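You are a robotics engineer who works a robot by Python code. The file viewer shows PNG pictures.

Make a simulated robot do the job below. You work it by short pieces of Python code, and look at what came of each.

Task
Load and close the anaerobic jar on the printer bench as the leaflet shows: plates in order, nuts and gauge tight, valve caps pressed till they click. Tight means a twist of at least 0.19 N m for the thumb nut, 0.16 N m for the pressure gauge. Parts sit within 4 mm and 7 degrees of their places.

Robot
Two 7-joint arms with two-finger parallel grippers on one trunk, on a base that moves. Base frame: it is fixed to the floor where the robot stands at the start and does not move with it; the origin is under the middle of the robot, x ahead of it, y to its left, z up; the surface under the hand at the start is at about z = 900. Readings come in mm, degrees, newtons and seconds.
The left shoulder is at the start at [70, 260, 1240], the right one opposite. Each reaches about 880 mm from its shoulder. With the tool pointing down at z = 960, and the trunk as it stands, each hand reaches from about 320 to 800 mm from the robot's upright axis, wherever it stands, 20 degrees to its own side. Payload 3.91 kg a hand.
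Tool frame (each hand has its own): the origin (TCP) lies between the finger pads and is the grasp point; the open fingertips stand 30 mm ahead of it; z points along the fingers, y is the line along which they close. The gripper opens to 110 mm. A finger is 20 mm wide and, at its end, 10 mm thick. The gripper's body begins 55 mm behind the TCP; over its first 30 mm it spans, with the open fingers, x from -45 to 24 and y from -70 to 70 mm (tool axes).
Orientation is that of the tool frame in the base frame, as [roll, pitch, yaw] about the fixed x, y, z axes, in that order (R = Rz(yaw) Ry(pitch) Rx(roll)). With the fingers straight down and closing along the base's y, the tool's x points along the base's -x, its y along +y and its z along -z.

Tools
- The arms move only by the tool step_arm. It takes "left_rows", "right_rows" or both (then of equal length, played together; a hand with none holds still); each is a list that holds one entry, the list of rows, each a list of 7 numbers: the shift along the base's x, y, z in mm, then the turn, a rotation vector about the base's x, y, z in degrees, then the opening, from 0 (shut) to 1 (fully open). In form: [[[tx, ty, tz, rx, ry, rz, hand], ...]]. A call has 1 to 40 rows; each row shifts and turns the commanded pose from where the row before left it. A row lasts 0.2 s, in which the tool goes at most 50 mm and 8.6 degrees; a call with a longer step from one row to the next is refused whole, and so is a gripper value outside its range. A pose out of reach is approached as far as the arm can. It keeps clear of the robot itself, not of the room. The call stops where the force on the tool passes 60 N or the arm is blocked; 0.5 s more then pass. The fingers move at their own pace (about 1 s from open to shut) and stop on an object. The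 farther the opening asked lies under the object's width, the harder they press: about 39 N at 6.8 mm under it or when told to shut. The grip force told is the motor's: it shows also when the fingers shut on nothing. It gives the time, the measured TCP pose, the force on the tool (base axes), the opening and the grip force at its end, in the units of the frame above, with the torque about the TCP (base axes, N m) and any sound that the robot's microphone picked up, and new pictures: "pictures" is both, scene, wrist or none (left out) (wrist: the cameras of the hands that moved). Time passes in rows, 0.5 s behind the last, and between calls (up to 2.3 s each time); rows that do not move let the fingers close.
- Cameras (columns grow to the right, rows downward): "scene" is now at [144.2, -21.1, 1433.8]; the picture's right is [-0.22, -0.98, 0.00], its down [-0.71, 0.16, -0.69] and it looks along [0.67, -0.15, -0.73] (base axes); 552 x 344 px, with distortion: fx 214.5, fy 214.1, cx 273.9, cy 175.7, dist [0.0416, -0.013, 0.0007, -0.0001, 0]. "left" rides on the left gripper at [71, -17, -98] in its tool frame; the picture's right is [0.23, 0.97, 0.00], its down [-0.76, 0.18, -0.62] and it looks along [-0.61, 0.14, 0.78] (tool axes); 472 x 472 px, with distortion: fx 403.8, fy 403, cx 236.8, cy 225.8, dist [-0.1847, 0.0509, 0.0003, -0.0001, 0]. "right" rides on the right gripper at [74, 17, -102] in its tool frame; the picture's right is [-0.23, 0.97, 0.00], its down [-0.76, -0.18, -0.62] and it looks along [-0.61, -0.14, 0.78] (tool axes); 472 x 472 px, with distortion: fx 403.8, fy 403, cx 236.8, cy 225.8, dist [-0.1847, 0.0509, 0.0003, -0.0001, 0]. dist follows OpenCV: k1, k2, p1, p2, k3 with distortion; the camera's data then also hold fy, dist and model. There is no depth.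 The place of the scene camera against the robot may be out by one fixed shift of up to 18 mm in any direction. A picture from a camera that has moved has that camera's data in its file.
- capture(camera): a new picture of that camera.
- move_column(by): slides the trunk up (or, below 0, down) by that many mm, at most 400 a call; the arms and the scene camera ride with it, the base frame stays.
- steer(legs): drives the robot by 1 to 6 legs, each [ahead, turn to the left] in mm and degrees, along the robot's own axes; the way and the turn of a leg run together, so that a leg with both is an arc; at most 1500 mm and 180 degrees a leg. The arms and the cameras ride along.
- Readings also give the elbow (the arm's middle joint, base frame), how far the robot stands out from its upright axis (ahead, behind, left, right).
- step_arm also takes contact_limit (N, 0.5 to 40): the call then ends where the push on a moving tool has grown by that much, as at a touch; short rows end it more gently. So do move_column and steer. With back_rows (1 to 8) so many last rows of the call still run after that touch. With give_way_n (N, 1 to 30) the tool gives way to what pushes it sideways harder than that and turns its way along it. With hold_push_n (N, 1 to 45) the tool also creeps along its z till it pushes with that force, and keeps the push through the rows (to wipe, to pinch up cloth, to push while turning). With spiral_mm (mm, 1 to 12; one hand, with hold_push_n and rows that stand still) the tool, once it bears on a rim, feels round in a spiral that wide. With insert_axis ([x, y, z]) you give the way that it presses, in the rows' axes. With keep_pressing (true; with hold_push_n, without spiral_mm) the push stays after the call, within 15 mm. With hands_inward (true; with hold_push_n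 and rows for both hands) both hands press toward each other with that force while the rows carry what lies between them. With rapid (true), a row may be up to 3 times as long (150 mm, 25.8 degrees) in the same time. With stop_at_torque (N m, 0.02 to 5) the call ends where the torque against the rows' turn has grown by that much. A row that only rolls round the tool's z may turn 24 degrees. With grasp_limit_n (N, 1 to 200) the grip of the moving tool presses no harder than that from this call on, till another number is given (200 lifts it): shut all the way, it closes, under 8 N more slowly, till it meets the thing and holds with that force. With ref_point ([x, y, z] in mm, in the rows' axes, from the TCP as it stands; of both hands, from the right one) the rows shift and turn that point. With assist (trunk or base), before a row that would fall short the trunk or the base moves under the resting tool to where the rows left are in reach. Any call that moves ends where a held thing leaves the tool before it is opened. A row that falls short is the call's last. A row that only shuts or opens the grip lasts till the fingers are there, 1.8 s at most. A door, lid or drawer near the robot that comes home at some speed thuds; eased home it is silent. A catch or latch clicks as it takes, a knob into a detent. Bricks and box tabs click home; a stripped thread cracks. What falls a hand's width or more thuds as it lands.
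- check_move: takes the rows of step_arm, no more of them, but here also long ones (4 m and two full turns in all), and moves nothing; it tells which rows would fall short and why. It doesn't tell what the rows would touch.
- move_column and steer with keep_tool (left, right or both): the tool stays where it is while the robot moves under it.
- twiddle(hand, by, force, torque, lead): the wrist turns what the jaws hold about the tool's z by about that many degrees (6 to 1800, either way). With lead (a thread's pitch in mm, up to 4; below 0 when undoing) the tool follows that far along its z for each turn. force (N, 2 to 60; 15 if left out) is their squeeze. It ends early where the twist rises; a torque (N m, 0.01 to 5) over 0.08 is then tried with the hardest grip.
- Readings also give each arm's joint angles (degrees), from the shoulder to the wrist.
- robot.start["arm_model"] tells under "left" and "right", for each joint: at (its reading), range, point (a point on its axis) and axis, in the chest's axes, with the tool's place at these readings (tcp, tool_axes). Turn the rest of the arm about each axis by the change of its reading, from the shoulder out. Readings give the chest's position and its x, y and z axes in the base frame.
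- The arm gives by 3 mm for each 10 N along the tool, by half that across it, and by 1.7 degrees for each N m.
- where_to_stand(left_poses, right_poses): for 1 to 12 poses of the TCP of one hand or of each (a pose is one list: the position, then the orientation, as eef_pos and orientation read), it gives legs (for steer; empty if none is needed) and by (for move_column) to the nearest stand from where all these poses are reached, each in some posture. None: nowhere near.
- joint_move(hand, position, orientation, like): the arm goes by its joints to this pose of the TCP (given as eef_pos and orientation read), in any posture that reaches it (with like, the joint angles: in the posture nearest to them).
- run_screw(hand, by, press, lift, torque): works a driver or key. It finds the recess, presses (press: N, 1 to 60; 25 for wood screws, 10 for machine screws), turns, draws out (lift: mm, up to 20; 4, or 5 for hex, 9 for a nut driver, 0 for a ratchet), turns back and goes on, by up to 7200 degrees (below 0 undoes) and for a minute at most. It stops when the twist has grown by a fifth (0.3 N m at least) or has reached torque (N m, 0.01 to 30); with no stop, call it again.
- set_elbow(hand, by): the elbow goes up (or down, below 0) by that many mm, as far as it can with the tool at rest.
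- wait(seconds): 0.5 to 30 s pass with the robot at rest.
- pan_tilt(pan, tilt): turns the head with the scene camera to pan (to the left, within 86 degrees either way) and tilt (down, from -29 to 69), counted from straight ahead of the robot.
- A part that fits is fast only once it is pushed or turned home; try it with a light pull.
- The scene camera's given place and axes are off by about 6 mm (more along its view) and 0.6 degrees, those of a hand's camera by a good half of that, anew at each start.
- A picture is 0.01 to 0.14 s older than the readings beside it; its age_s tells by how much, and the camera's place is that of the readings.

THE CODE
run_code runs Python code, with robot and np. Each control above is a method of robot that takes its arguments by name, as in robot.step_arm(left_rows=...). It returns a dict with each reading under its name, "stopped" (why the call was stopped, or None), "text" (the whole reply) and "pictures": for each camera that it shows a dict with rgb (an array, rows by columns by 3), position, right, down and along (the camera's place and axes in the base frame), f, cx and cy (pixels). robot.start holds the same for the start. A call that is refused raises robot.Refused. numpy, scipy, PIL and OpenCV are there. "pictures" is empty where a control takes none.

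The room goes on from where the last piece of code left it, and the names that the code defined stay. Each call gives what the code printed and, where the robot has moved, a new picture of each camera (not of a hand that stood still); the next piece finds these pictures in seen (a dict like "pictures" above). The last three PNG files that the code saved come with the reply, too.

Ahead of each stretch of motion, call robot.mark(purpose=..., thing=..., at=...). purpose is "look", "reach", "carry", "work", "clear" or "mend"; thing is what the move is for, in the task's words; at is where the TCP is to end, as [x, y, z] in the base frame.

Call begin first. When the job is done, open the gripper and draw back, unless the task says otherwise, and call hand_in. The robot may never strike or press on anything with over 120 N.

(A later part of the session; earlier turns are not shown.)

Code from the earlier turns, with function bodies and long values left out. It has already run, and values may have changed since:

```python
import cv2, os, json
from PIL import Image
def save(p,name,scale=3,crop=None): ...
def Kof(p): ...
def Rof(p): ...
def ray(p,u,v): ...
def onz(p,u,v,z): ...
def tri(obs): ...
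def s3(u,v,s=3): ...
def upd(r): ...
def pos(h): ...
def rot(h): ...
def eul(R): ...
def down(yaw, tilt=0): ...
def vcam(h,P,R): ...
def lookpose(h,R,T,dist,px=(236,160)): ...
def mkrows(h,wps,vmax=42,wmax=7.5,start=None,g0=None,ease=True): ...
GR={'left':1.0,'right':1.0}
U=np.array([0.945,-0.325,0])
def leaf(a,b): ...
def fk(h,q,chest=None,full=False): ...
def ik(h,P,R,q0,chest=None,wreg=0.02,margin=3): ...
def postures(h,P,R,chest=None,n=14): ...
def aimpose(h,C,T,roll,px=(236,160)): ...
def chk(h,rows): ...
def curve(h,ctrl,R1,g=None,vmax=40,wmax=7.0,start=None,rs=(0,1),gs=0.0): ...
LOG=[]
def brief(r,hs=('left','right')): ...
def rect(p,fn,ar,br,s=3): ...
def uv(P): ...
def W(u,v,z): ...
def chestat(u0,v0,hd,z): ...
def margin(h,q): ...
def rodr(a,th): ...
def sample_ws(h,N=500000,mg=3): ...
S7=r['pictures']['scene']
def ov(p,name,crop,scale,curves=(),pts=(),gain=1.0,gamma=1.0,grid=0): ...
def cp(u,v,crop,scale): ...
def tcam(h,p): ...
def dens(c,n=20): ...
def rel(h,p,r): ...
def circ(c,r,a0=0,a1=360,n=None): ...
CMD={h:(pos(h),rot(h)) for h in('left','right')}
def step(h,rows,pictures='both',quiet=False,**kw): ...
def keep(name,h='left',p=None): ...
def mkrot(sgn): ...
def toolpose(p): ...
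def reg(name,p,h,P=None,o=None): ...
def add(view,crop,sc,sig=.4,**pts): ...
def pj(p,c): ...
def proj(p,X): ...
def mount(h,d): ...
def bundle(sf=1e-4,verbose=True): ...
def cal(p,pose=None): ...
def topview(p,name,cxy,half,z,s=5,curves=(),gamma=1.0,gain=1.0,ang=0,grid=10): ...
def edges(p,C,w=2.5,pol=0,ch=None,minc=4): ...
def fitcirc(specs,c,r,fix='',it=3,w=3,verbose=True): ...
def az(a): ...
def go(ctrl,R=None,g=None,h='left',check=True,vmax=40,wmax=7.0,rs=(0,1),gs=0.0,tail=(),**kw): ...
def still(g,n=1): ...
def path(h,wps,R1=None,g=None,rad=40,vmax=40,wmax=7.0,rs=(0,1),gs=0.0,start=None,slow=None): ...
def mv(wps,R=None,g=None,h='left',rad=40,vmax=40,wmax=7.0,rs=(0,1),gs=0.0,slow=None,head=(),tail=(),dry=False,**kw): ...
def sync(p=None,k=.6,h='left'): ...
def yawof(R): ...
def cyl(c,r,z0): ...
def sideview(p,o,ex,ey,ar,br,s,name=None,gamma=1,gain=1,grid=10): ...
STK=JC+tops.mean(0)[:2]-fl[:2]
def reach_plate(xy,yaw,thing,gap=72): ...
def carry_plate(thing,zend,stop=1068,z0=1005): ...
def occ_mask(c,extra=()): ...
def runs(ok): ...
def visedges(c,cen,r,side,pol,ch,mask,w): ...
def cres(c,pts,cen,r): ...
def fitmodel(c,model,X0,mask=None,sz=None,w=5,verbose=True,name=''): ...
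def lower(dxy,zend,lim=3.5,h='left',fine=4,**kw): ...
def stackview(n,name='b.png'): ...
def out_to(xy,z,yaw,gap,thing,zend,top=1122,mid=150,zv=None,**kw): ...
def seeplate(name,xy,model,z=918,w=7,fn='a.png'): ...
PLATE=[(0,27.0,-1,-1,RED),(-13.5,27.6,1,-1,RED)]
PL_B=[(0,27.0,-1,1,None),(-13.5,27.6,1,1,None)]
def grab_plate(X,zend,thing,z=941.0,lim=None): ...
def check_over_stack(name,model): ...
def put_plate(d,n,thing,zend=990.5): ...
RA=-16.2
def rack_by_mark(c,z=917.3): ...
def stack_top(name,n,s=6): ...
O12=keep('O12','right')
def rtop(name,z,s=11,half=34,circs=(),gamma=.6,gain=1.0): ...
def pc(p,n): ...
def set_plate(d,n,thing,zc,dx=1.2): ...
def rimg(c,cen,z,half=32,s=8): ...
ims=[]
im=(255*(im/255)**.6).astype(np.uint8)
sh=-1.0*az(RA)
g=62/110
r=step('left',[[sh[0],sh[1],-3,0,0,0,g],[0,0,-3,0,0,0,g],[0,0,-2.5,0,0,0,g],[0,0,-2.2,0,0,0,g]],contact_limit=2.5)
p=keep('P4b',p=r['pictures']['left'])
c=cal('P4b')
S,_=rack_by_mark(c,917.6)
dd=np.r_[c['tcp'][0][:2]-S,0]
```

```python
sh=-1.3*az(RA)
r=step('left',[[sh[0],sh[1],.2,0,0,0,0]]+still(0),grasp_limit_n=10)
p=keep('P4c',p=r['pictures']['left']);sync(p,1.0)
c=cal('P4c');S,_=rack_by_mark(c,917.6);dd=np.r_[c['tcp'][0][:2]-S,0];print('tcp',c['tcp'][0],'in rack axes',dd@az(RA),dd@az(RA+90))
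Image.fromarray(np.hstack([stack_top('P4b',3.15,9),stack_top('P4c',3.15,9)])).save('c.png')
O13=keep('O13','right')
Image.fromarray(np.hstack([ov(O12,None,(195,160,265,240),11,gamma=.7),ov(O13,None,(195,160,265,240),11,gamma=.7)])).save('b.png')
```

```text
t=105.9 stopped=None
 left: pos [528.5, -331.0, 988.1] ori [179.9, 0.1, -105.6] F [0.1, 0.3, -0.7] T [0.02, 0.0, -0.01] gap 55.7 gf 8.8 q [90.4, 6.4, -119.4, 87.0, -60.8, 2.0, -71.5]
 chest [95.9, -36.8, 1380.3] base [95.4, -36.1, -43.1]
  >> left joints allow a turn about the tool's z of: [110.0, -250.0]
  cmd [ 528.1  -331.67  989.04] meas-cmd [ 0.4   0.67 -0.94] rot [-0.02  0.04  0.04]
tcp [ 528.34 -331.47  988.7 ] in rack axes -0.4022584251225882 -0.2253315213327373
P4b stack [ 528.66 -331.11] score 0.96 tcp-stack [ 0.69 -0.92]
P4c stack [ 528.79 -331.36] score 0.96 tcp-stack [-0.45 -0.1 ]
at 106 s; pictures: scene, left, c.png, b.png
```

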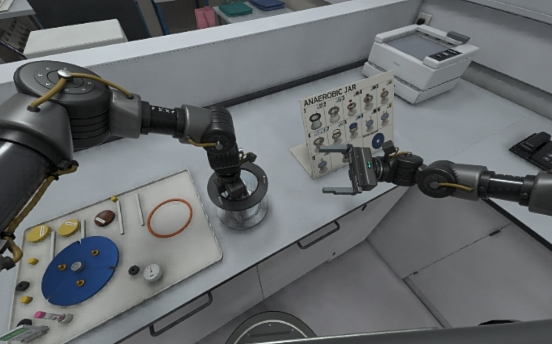

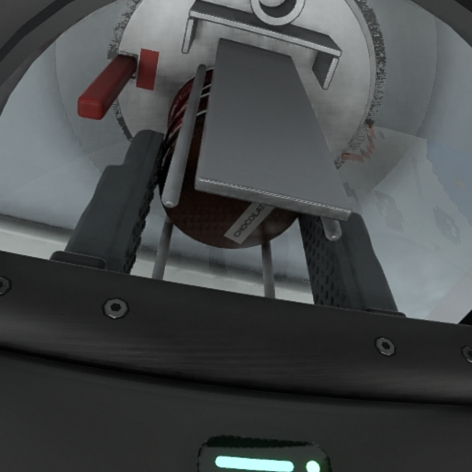

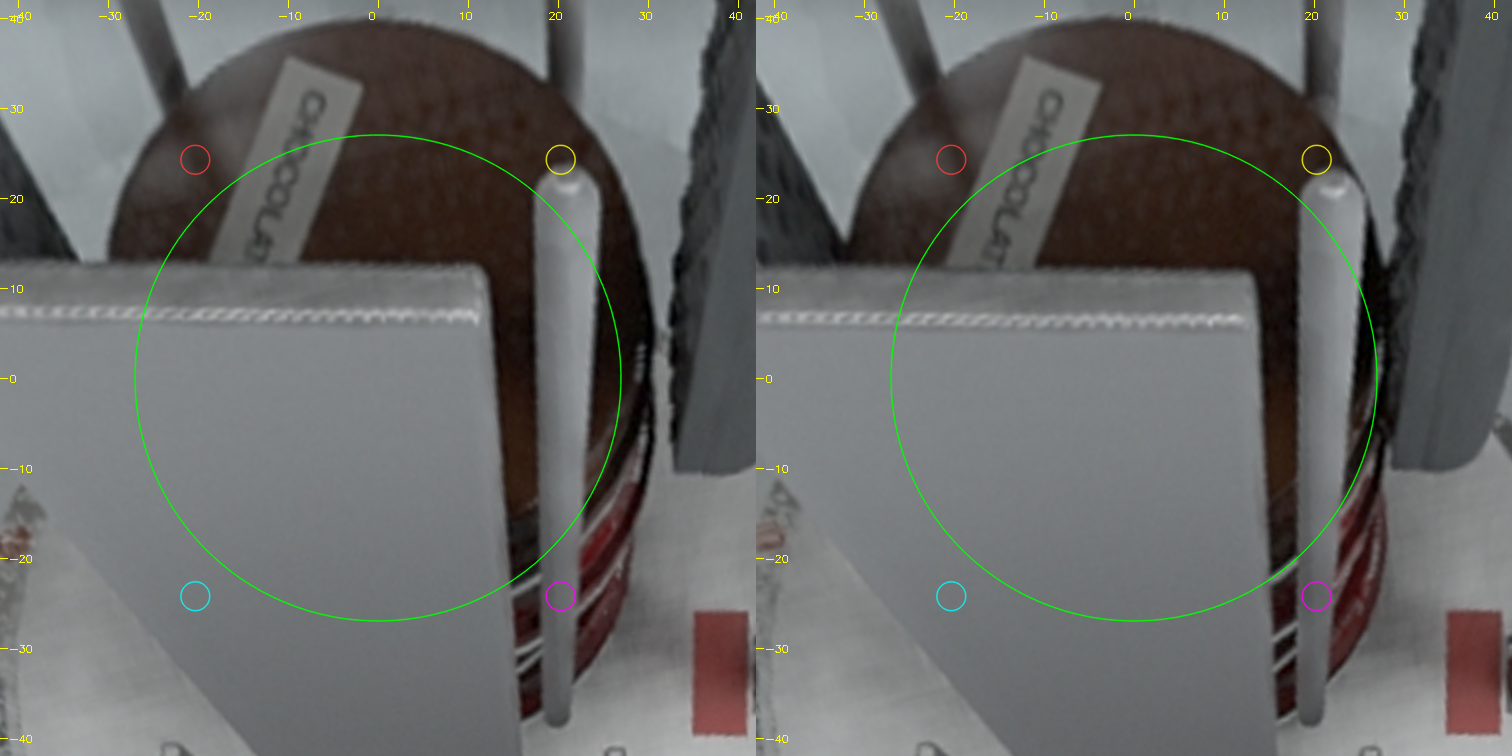

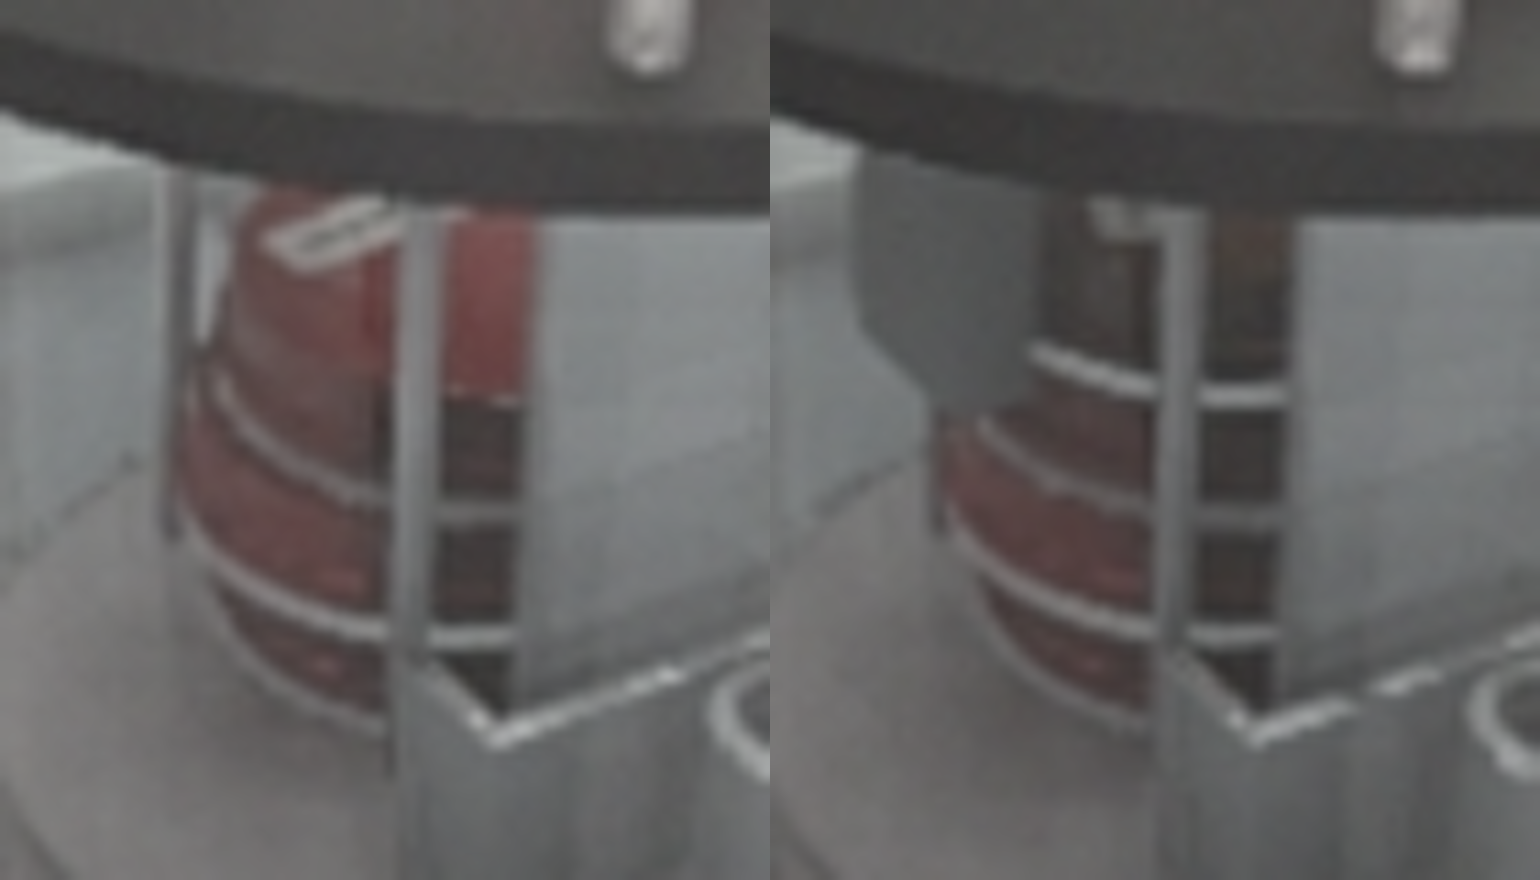

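```python
robot.mark(purpose='clear',thing='brown plate',at=[*STK.tolist(),1120])
r=step('left',still(62/110),quiet=True,pictures=None)
r=out_to([825,-8.3],962,72,68,'brown plate',941)
X=seeplate('L29',[825,-8.3],PL_B,z=917)
```

```text
t=110.7 stopped=None
 left: pos [825.5, -9.1, 961.2] ori [-180.0, 0.0, -107.8] F [-0.2, 1.0, -0.9] T [0.01, -0.06, 0.03] gap 67.7 gf 0.1 q [88.9, 53.6, -124.5, 76.1, -55.2, 7.2, -129.6]
 chest [96.2, -36.8, 1379.0] base [95.4, -36.1, -43.1]
  >> left joints allow a turn about the tool's z of: [50.0, -320.0]
  cmd [825.   -8.3 962. ] meas-cmd [ 0.5 -0.8 -0.8] rot [-0.  -0.   0.2]
L29 fit [823.18  -9.36 917.  ] n [105, 67] med [-0.06, 0.09] mad 0.2
tcp [825.45  -8.25 961.32]
at 111 s; pictures: scene, left, a.png
```

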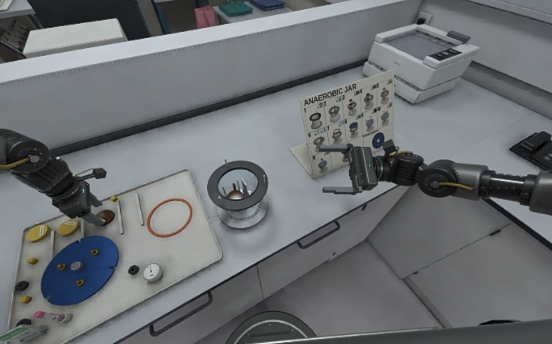

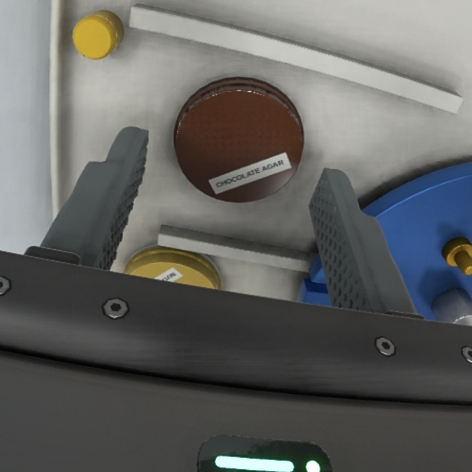

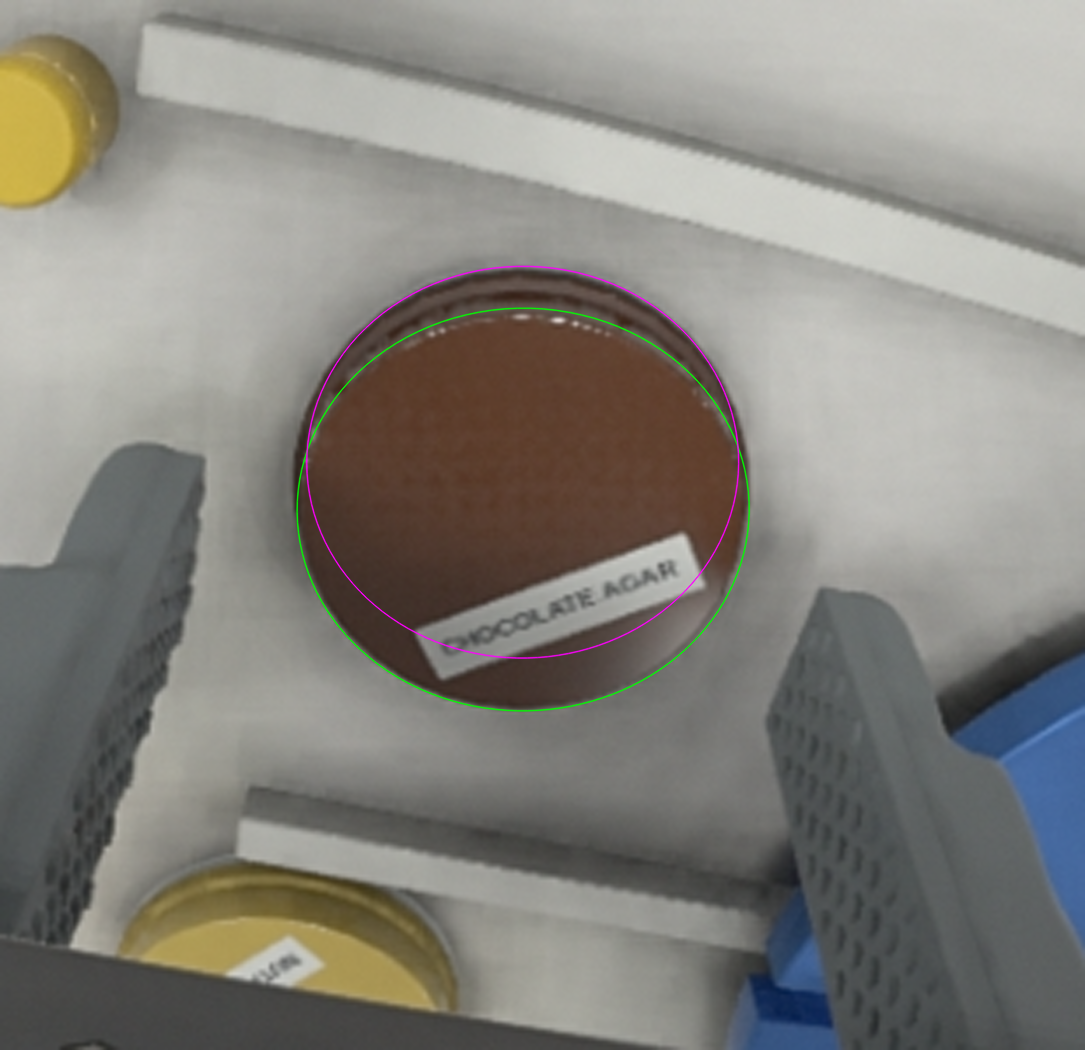

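```python
def check2(name,model):
    p=keep(name,p=LOG[-1]['pictures']['left']);c=cal(name);sync(p,1.0);P,R=c['tcp']
    pl=fitmodel(c,model,P-[0,0,24],occ_mask(c),sz=1,name='plate');S,sc=rack_by_mark(c,917.6)
    d=S+[0,.4]-pl[:2];print('tcp',P,'plate-tcp',pl-P,'stack',S,round(sc,2),'correction',d)
    ov(c,'a.png',(0,0,472,320),2,[circ(pl,27),circ(pl-[0,0,13.5],27.6)],gamma=.7);return d if sc>.85 else np.array([9,9])
def set_plate(d,n,thing,zc):
    g=GR['left'];z0=CMD['left'][0][2];d=d*(.7 if np.linalg.norm(d)>.8 else 0)
    rows=[[d[0],d[1],-4,0,0,0,g]];D=z0-4-(zc+3)
    k=int(np.ceil(D/14));rows+=[[0,0,-D/k,0,0,0,g]]*k+[[0,0,-2,0,0,0,g]]*4
    r=step('left',[[float(x) for x in w] for w in rows],contact_limit=2.5,pictures=None)
    ok=abs(pos('left')[2]-zc)<4
    if ok:
        robot.mark(purpose='clear',thing=thing,at=[*STK.tolist(),1120])
        r=step('left',still(61/110),quiet=True)
    p=keep('P%d'%n);sync(p,1.0);print('tcp',CMD['left'][0],'released',ok)
    Image.fromarray(stack_top('P%d'%n,(14*n+.3)/13.5,8)).save('c.png');return ok
c=cal('L29');X=fitmodel(c,PL_B,X,occ_mask(c),sz=1.5)
if grab_plate(X,1011,'brown plate',941.0):
    r=carry_plate('brown plate',1011);d=check2('L30',PL_B)
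    if np.linalg.norm(d)<3.5: set_plate(d,5,'brown plate',1011.5)
YEL=[.5,.5,-1];PL_Y=[(0,27.0,-1,-1,YEL),(-13.5,27.3,1,-1,YEL)]
for n in('L29','L6'):
    cc=cal(n);y2=fitmodel(cc,PL_Y,[868,84,917.5],occ_mask(cc),sz=.1,w=9,name='y2 '+n)
o=cal('O4');print(onz(o,*cp(708,385,(60,0),5),918),onz(o,*cp(683,333,(60,0),5),918))
s7=S7;print(onz(s7,68,227.5,917),onz(s7,37.5,233,917),onz(s7,104.5,217,917))
```

```text
fit [823.19  -9.34 916.95] n [105, 67] med [-0.05, 0.12] mad 0.19
t=113.2 stopped=None
 left: pos [824.6, -11.2, 941.8] ori [-180.0, -0.1, -108.3] F [0.0, -0.8, -0.2] T [-0.01, -0.01, 0.02] gap 54.6 gf 11.5 q [86.1, 52.5, -124.4, 74.5, -52.9, 6.9, -130.0]
 chest [96.1, -37.1, 1379.0] base [95.4, -36.1, -43.1]
  >> left joints allow a turn about the tool's z of: [50.0, -320.0]
  cmd [823.19  -9.34 941.  ] meas-cmd [ 1.41 -1.86  0.8 ] rot [-0.13  0.09 -0.49]
t=117.2 stopped=None
 left: pos [528.8, -333.8, 1069.4] ori [-179.8, -0.2, -106.6] F [0.4, 0.3, -0.8] T [-0.01, -0.01, 0.03] gap 54.6 gf 11.9 q [98.9, 8.2, -115.3, 93.6, -65.4, 7.1, -68.4]
 chest [96.1, -38.7, 1382.0] base [95.4, -36.1, -43.1]
  >> left joints allow a turn about the tool's z of: [110.0, -240.0]
  cmd [ 528.38 -332.07 1068.  ] meas-cmd [ 0.42 -1.73  1.4 ] rot [-0.25 -0.14 -0.6 ]
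plate fit [ 529.68 -332.73 1045.15] n [69, 63] med [-0.03, 0.05] mad 0.11
tcp [ 528.83 -333.71 1069.51] plate-tcp [  0.84   0.98 -24.36] stack [ 529.75 -331.64] 0.94 correction [0.08 1.49]
t=120.6 stopped=stopped in row 8 (left hand): the force on the tool changed by as much as was asked; the commanded pose now lies on the row's line, as far along as the tool got
 left: pos [527.7, -332.4, 1011.6] ori [-179.8, -0.2, -106.6] F [0.4, -0.7, -0.5] T [-0.04, -0.01, 0.02] gap 54.6 gf 11.5 q [92.7, 7.2, -118.0, 89.7, -62.2, 2.6, -70.8]
 chest [96.0, -38.6, 1381.9] base [95.4, -36.1, -43.1]
  >> left joints allow a turn about the tool's z of: [110.0, -250.0]
  >> stopped in row 8 (left hand): the force on the tool changed by as much as was asked; the commanded pose now lies on the row's line, as far along as the tool got
  cmd [ 528.89 -332.67 1006.5 ] meas-cmd [-1.19  0.27  5.1 ] rot [-0.03 -0.06 -0.02]
tcp [ 527.69 -330.99 1011.52] released True
P5 stack [ 528.66 -331.11] score 0.96 tcp-stack [-0.96  0.12]
y2 L29 fit [869.62  79.63 917.5 ] n [0, 64] med [None, 0.09] mad 0.15
y2 L6 fit [887.77  82.11 917.5 ] n [0, 60] med [None, -0.04] mad 0.06
[865.46  77.25 918.  ] [915.13 146.98 918.  ]
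[875.03  71.9  917.  ] [924.31 139.44 917.  ] [828.18 -17.83 917.  ]
at 121 s; pictures: scene, left, a.png, c.png
```

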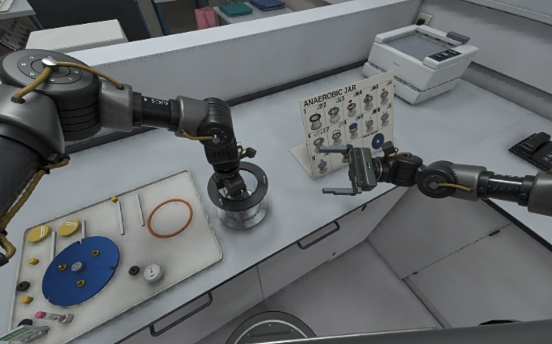

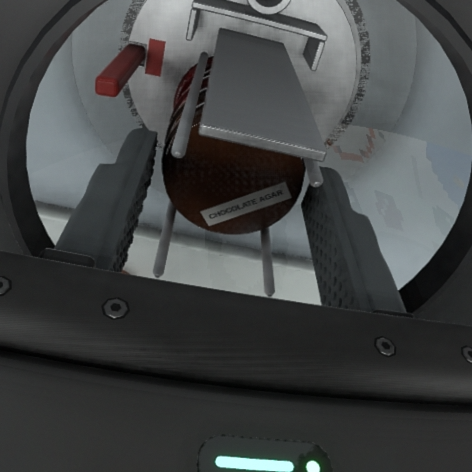

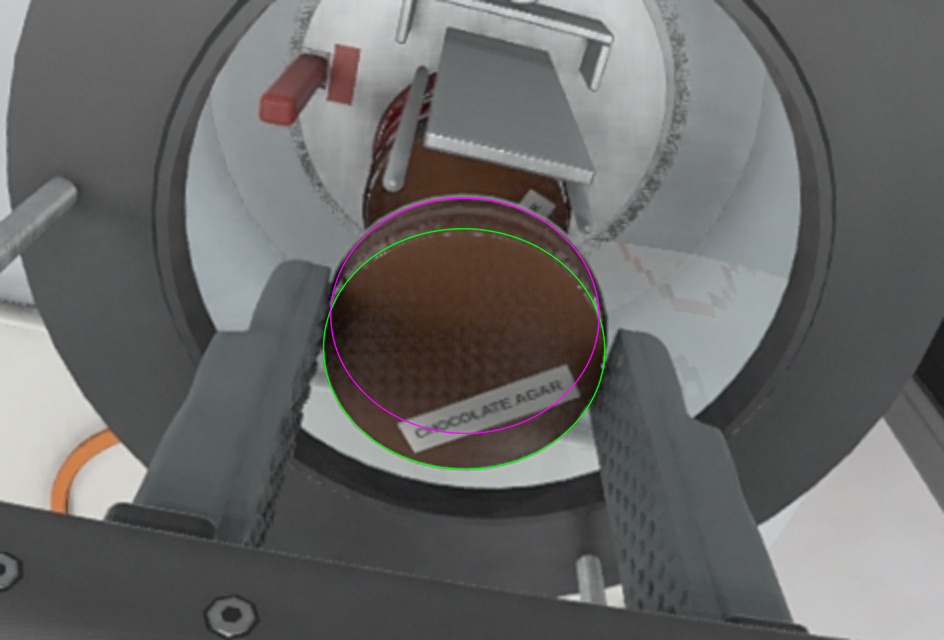

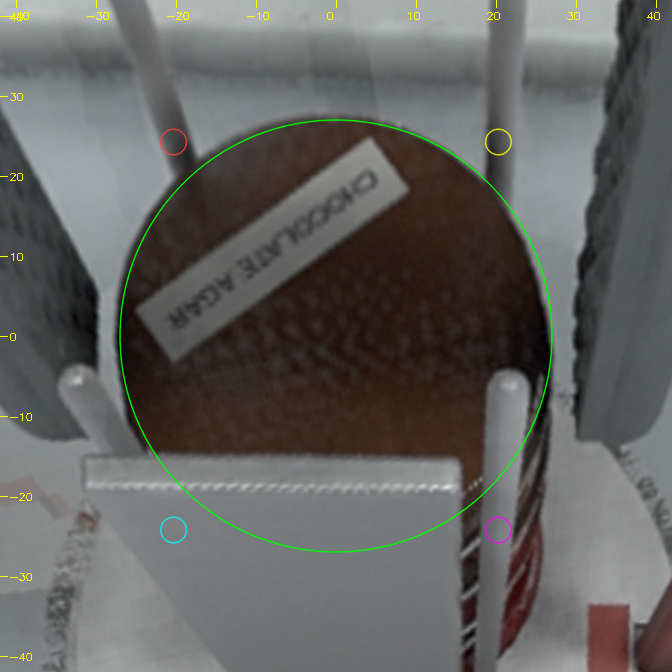

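```python
r=out_to([869.6,79.6],966,72,66,'yellow plate',941)
X=seeplate('L31',[869.6,79.6],PL_Y,z=917)
c=cal('L31');y1=fitmodel(c,PL_Y,[919,148,917],occ_mask(c),sz=.1,w=12,name='y1')
topview(c,'b.png',[890,110],100,912,4.5,[circ(y1,27),circ(X,27)],ang=-18.7-90)
```

```text
t=125.6 stopped=None
 left: pos [870.0, 78.6, 967.6] ori [179.7, 0.1, -107.7] F [-0.4, 0.0, 0.0] T [0.01, 0.01, 0.0] gap 65.9 gf 0.1 q [89.7, 59.2, -127.9, 66.3, -54.4, 14.3, -142.9]
 chest [96.5, -37.6, 1377.0] base [95.4, -36.1, -43.1]
  >> left joints allow a turn about the tool's z of: [30.0, -340.0]
  cmd [869.6  79.6 966. ] meas-cmd [ 0.4 -1.   1.6] rot [0.19 0.25 0.3 ]
L31 fit [869.83  79.24 917.04] n [106, 59] med [0.22, 0.66] mad 0.22
tcp [869.53  78.8  968.18]
y1 fit [918.72 149.92 917.  ] n [7, 55] med [-0.53, 0.07] mad 0.13
at 126 s; pictures: scene, left, a.png, b.png
```

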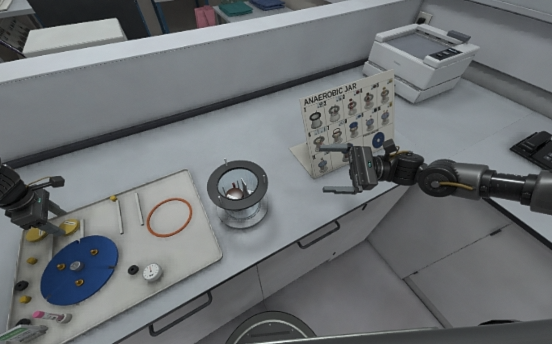

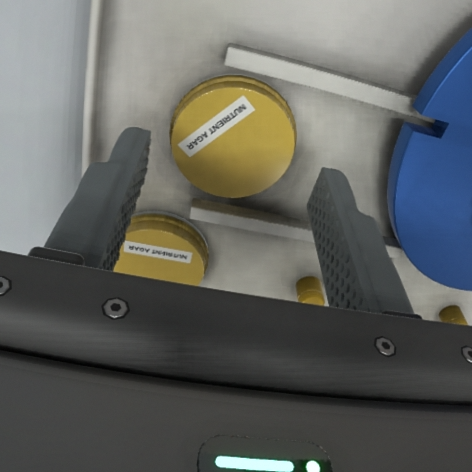

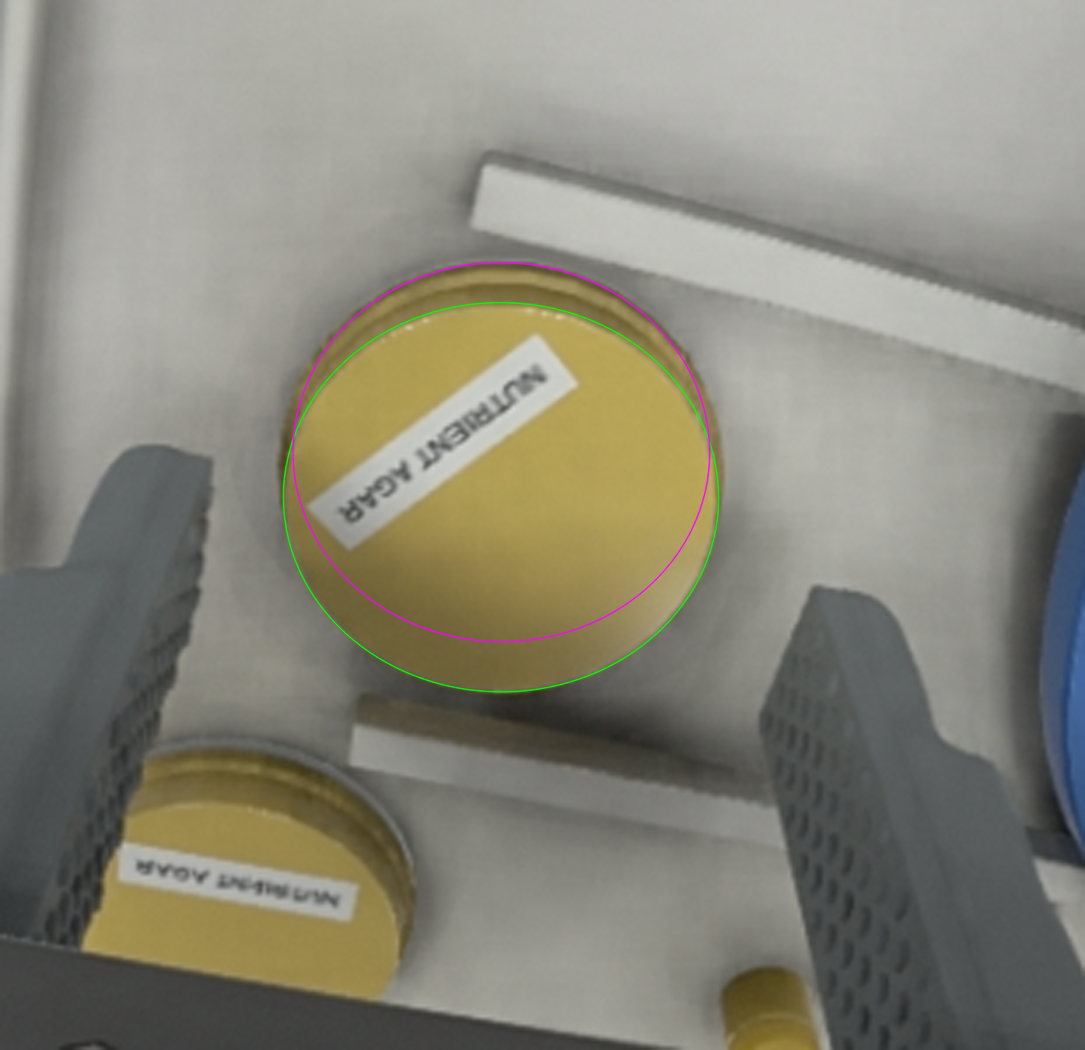

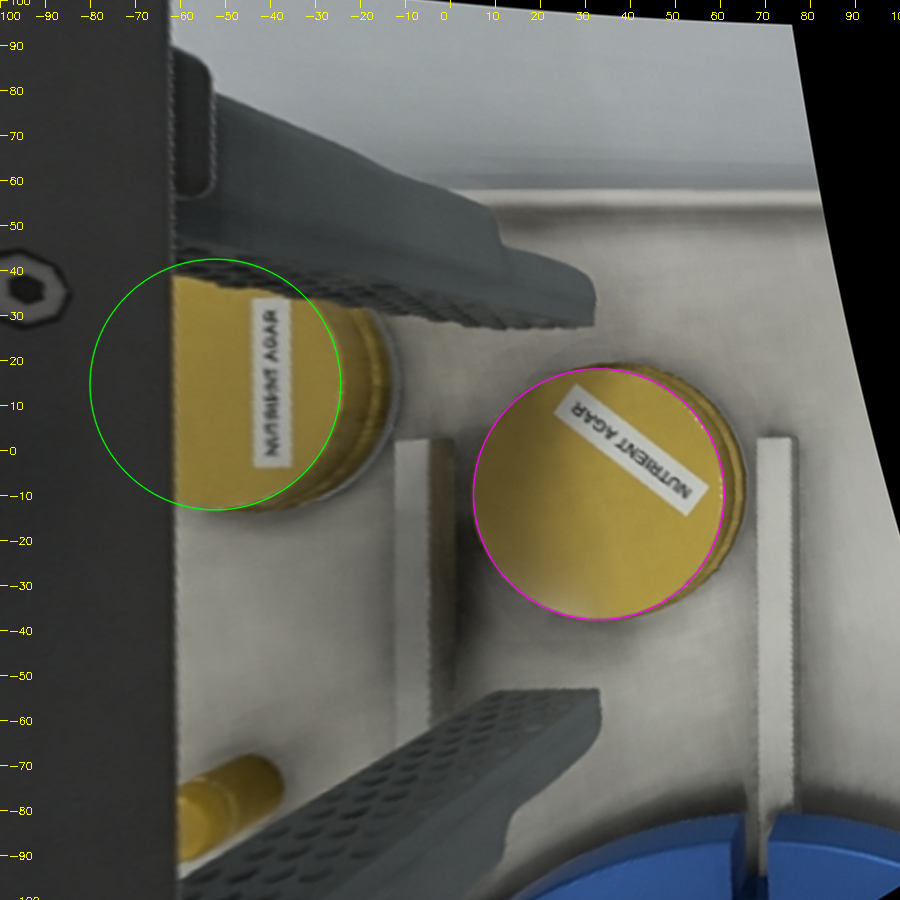

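```python
c=cal('L31');X=fitmodel(c,PL_Y,X,occ_mask(c),sz=1.5)
if grab_plate(X,1025,'yellow plate',941.0):
    r=carry_plate('yellow plate',1025);d=check2('L32',PL_Y)
    if np.linalg.norm(d)<3.5: set_plate(d,6,'yellow plate',1025.3)
```

```text
fit [869.79  78.79 917.82] n [106, 63] med [-0.01, 0.24] mad 0.18
t=128.4 stopped=None
 left: pos [870.5, 79.0, 937.6] ori [179.7, 0.1, -107.7] F [-0.3, 0.5, -0.3] T [0.0, 0.02, 0.0] gap 54.4 gf 12.0 q [84.9, 57.5, -127.5, 62.8, -50.7, 15.3, -142.8]
 chest [96.9, -37.6, 1377.0] base [95.4, -36.1, -43.1]
  >> left joints allow a turn about the tool's z of: [30.0, -340.0]
  cmd [869.79  78.79 941.  ] meas-cmd [ 0.71  0.21 -3.4 ] rot [ 0.04 -0.    0.03]
t=133.0 stopped=None
 left: pos [529.4, -331.5, 1065.0] ori [-179.9, 0.0, -106.1] F [0.6, 0.7, -0.4] T [0.0, 0.01, -0.02] gap 54.4 gf 11.5 q [99.3, 8.2, -116.2, 93.8, -64.6, 7.5, -67.7]
 chest [95.8, -37.6, 1378.8] base [95.4, -36.1, -43.1]
  >> left joints allow a turn about the tool's z of: [110.0, -240.0]
  cmd [ 528.38 -332.07 1068.  ] meas-cmd [ 1.02  0.57 -3.  ] rot [-0.03 -0.1  -0.1 ]
plate fit [ 528.86 -331.9  1043.17] n [67, 52] med [0.04, 0.39] mad 0.35
tcp [ 529.02 -331.59 1064.93] plate-tcp [ -0.16  -0.32 -21.76] stack [ 529.45 -330.51] 0.94 correction [0.6  1.79]
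t=136.1 stopped=stopped in row 8 (left hand): the force on the tool changed by as much as was asked; the commanded pose now lies on the row's line, as far along as the tool got
 left: pos [527.9, -330.9, 1023.6] ori [-180.0, 0.0, -106.1] F [0.1, 0.0, 0.8] T [0.01, -0.01, 0.02] gap 54.4 gf 11.4 q [94.7, 7.4, -118.2, 90.9, -62.3, 4.2, -69.5]
 chest [95.4, -37.5, 1378.8] base [95.4, -36.1, -43.1]
  >> left joints allow a turn about the tool's z of: [110.0, -250.0]
  >> stopped in row 8 (left hand): the force on the tool changed by as much as was asked; the commanded pose now lies on the row's line, as far along as the tool got
  cmd [ 529.44 -330.33 1020.3 ] meas-cmd [-1.54 -0.57  3.3 ] rot [ 0.03  0.08 -0.01]
tcp [ 528.69 -331.41 1023.08] released True
P6 stack [ 528.3  -331.63] score 0.95 tcp-stack [0.39 0.22]
at 137 s; pictures: scene, left, a.png, c.png
```

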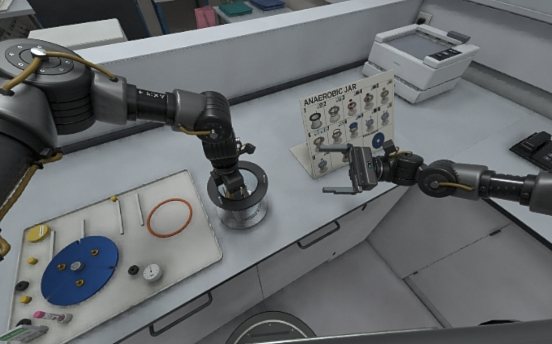

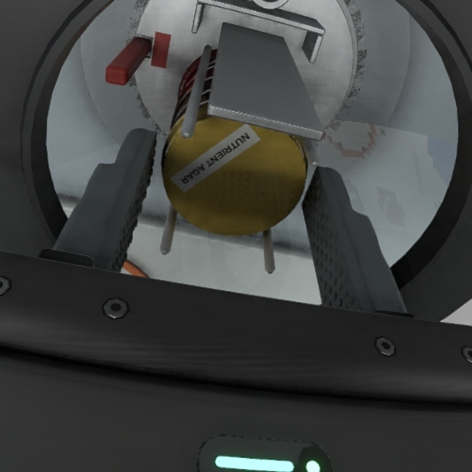

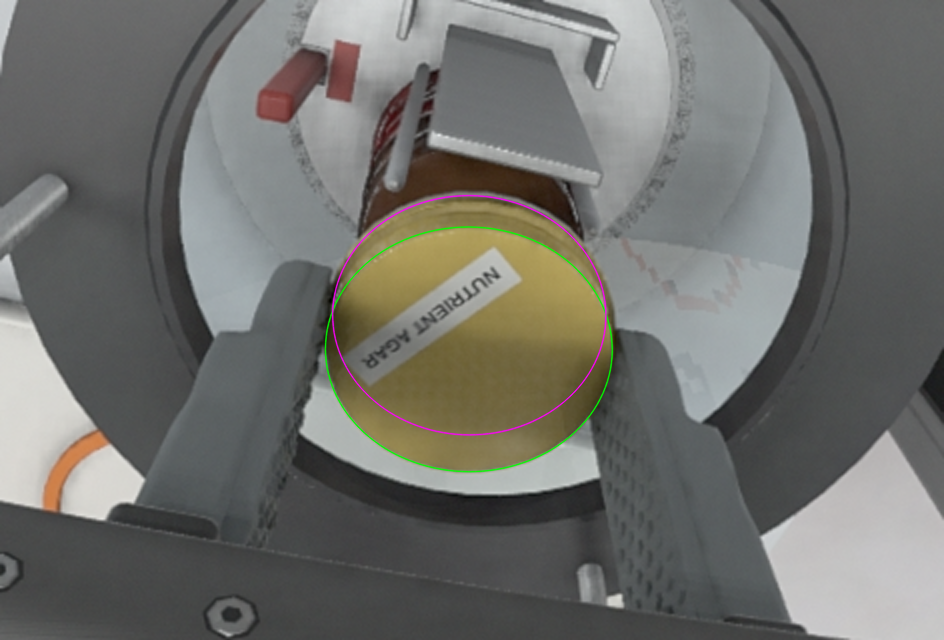

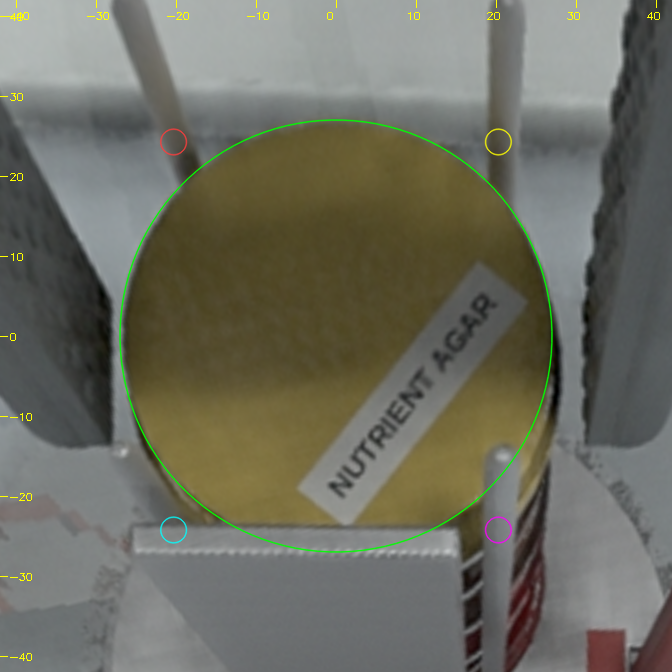

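```python
r=out_to([918.7,149.9],963,71.5,62,'yellow plate',942)
c0=CMD['left']
X=seeplate('L33',[918.7,149.9],PL_Y,z=917)
print(c0[0],CMD['left'][0])
c=cal('L33');X=fitmodel(c,PL_Y,X,occ_mask(c),sz=1.5)
```

```text
t=141.6 stopped=None
 left: pos [918.6, 150.6, 962.9] ori [-179.8, 0.1, -108.3] F [0.4, -0.5, -0.1] T [-0.02, 0.01, -0.01] gap 61.2 gf 0.1 q [83.2, 57.6, -127.8, 44.7, -53.9, 26.2, -158.1]
 chest [96.0, -36.4, 1376.4] base [95.4, -36.1, -43.1]
  >> left joints allow a turn about the tool's z of: [20.0, -360.0]
  cmd [918.7 149.9 963. ] meas-cmd [-0.1  0.7 -0.1] rot [ 0.03 -0.22  0.2 ]
L33 fit [919.85 147.52 917.03] n [105, 61] med [0.2, 0.32] mad 0.2
tcp [918.13 150.32 963.56]
[918.7 149.9 963. ] [918.13 150.32 963.56]
 fit [919.82 147.23 917.59] n [106, 64] med [0.01, 0.08] mad 0.17
at 142 s; pictures: scene, left, a.png
```

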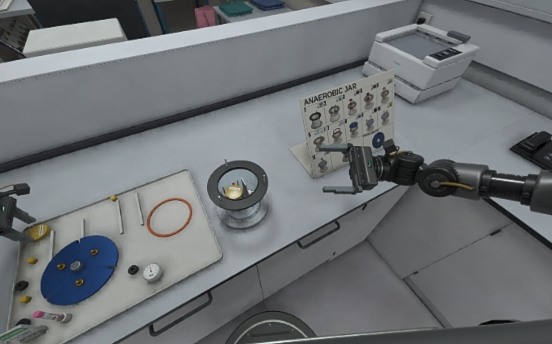

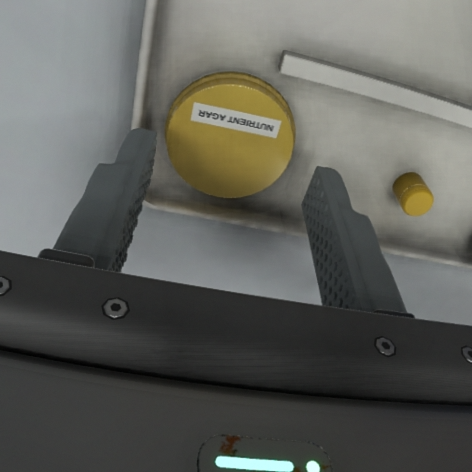

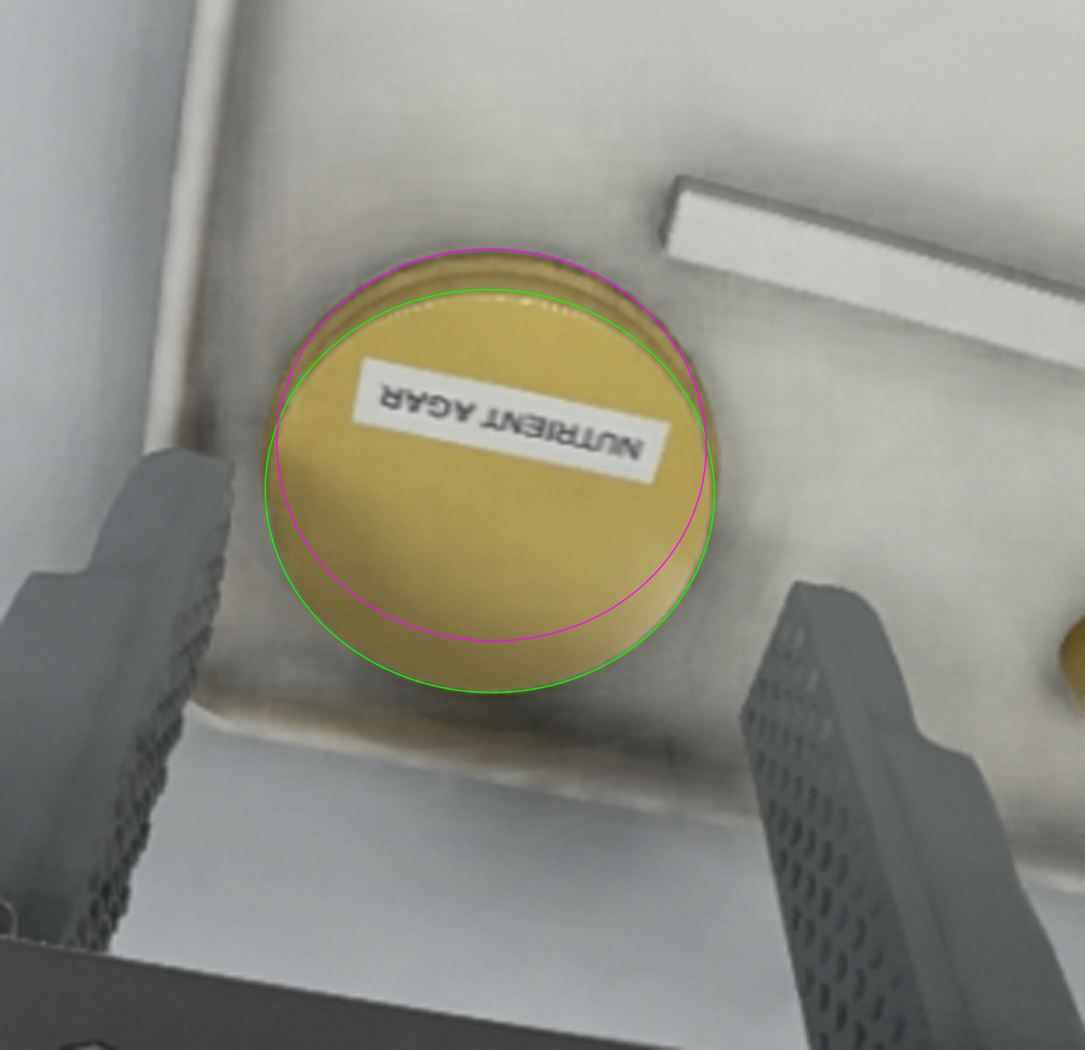

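```python
if grab_plate(X-.6*U,1040,'yellow plate',942.3,lim=3):
    zp=pos('left')[2]
    r=carry_plate('yellow plate',1040);d=check2('L34',PL_Y)
    if np.linalg.norm(d)<3.5: set_plate(d,7,'yellow plate',zp+98.6)
```

```text
t=143.5 stopped=stopped in row 5 (left hand): the force on the tool changed by as much as was asked; the commanded pose now lies on the row's line, as far along as the tool got
 left: pos [918.8, 148.0, 943.2] ori [-179.7, 0.1, -108.3] F [-0.3, 0.6, 0.6] T [-0.06, -0.04, 0.01] gap 61.2 gf 0.1 q [79.4, 55.3, -127.7, 40.8, -51.2, 28.3, -157.3]
 chest [96.1, -36.7, 1376.4] base [95.4, -36.1, -43.1]
  >> left joints allow a turn about the tool's z of: [20.0, -360.0]
  >> stopped in row 5 (left hand): the force on the tool changed by as much as was asked; the commanded pose now lies on the row's line, as far along as the tool got
  cmd [919.25 147.42 942.3 ] meas-cmd [-0.45  0.58  0.9 ] rot [-0.08 -0.16  0.05]
t=143.5 stopped=stopped in row 5 (left hand): the force on the tool changed by as much as was asked; the commanded pose now lies on the row's line, as far along as the tool got
 left: pos [918.8, 148.0, 943.2] ori [-179.7, 0.1, -108.3] F [-0.3, 0.6, 0.6] T [-0.06, -0.04, 0.01] gap 61.2 gf 0.1 q [79.4, 55.3, -127.7, 40.8, -51.2, 28.3, -157.3]
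 chest [96.1, -36.7, 1376.4] base [95.4, -36.1, -43.1]
  >> left joints allow a turn about the tool's z of: [20.0, -360.0]
  >> stopped in row 5 (left hand): the force on the tool changed by as much as was asked; the commanded pose now lies on the row's line, as far along as the tool got
at 144 s; pictures: scene, left
```

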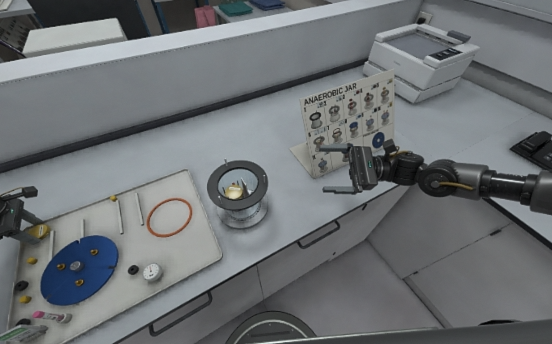

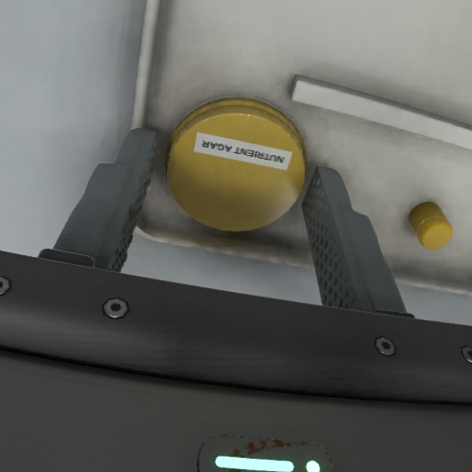

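```python
r=step('left',still(0),grasp_limit_n=14)
if 52<r['left_finger_gap']<58:
    zp=pos('left')[2]
    r=carry_plate('yellow plate',1041);d=check2('L34',PL_Y)
    if np.linalg.norm(d)<3.5: set_plate(d,7,'yellow plate',zp+98.6)
```

```text
t=144.7 stopped=None
 left: pos [918.9, 147.2, 943.6] ori [-179.7, 0.1, -108.3] F [0.0, -0.8, 0.3] T [0.01, -0.01, -0.02] gap 54.0 gf 11.9 q [79.5, 55.6, -127.6, 41.2, -51.1, 28.0, -157.3]
 chest [96.1, -36.7, 1376.4] base [95.4, -36.1, -43.1]
  >> left joints allow a turn about the tool's z of: [20.0, -360.0]
  cmd [919.25 147.42 943.2 ] meas-cmd [-0.35 -0.22  0.4 ] rot [-0.08 -0.16  0.05]
t=149.7 stopped=None
 left: pos [529.5, -331.4, 1068.1] ori [-179.9, -0.2, -106.1] F [-0.2, -0.2, -0.3] T [0.04, -0.04, 0.0] gap 54.0 gf 11.3 q [100.0, 8.5, -116.1, 94.6, -64.7, 7.7, -67.2]
 chest [96.5, -36.6, 1376.0] base [95.4, -36.1, -43.1]
  >> left joints allow a turn about the tool's z of: [110.0, -240.0]
  cmd [ 528.38 -332.07 1068.  ] meas-cmd [1.12 0.67 0.1 ] rot [-0.22 -0.04 -0.1 ]
plate fit [ 530.08 -330.99 1041.04] n [70, 53] med [-0.06, 0.03] mad 0.23
tcp [ 529.43 -331.45 1068.3 ] plate-tcp [  0.64   0.47 -27.26] stack [ 529.26 -331.91] 0.94 correction [-0.82 -0.53]
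t=152.1 stopped=stopped in row 7 (left hand): the force on the tool changed by as much as was asked; the commanded pose now lies on the row's line, as far along as the tool got
 left: pos [528.6, -333.3, 1042.8] ori [-179.9, -0.2, -106.1] F [0.6, 0.2, 1.5] T [-0.01, 0.0, -0.01] gap 54.0 gf 11.7 q [97.2, 7.8, -117.3, 92.6, -63.4, 5.7, -68.4]
 chest [96.0, -36.8, 1376.0] base [95.4, -36.1, -43.1]
  >> left joints allow a turn about the tool's z of: [110.0, -240.0]
  >> stopped in row 7 (left hand): the force on the tool changed by as much as was asked; the commanded pose now lies on the row's line, as far along as the tool got
  cmd [ 528.86 -331.82 1037.2 ] meas-cmd [-0.26 -1.48  5.6 ] rot [-0.06  0.08 -0.05]
tcp [ 528.11 -331.75 1041.9 ] released True
P7 stack [ 528.52 -330.87] score 0.95 tcp-stack [-0.41 -0.88]
at 153 s; pictures: scene, left, a.png, c.png
```

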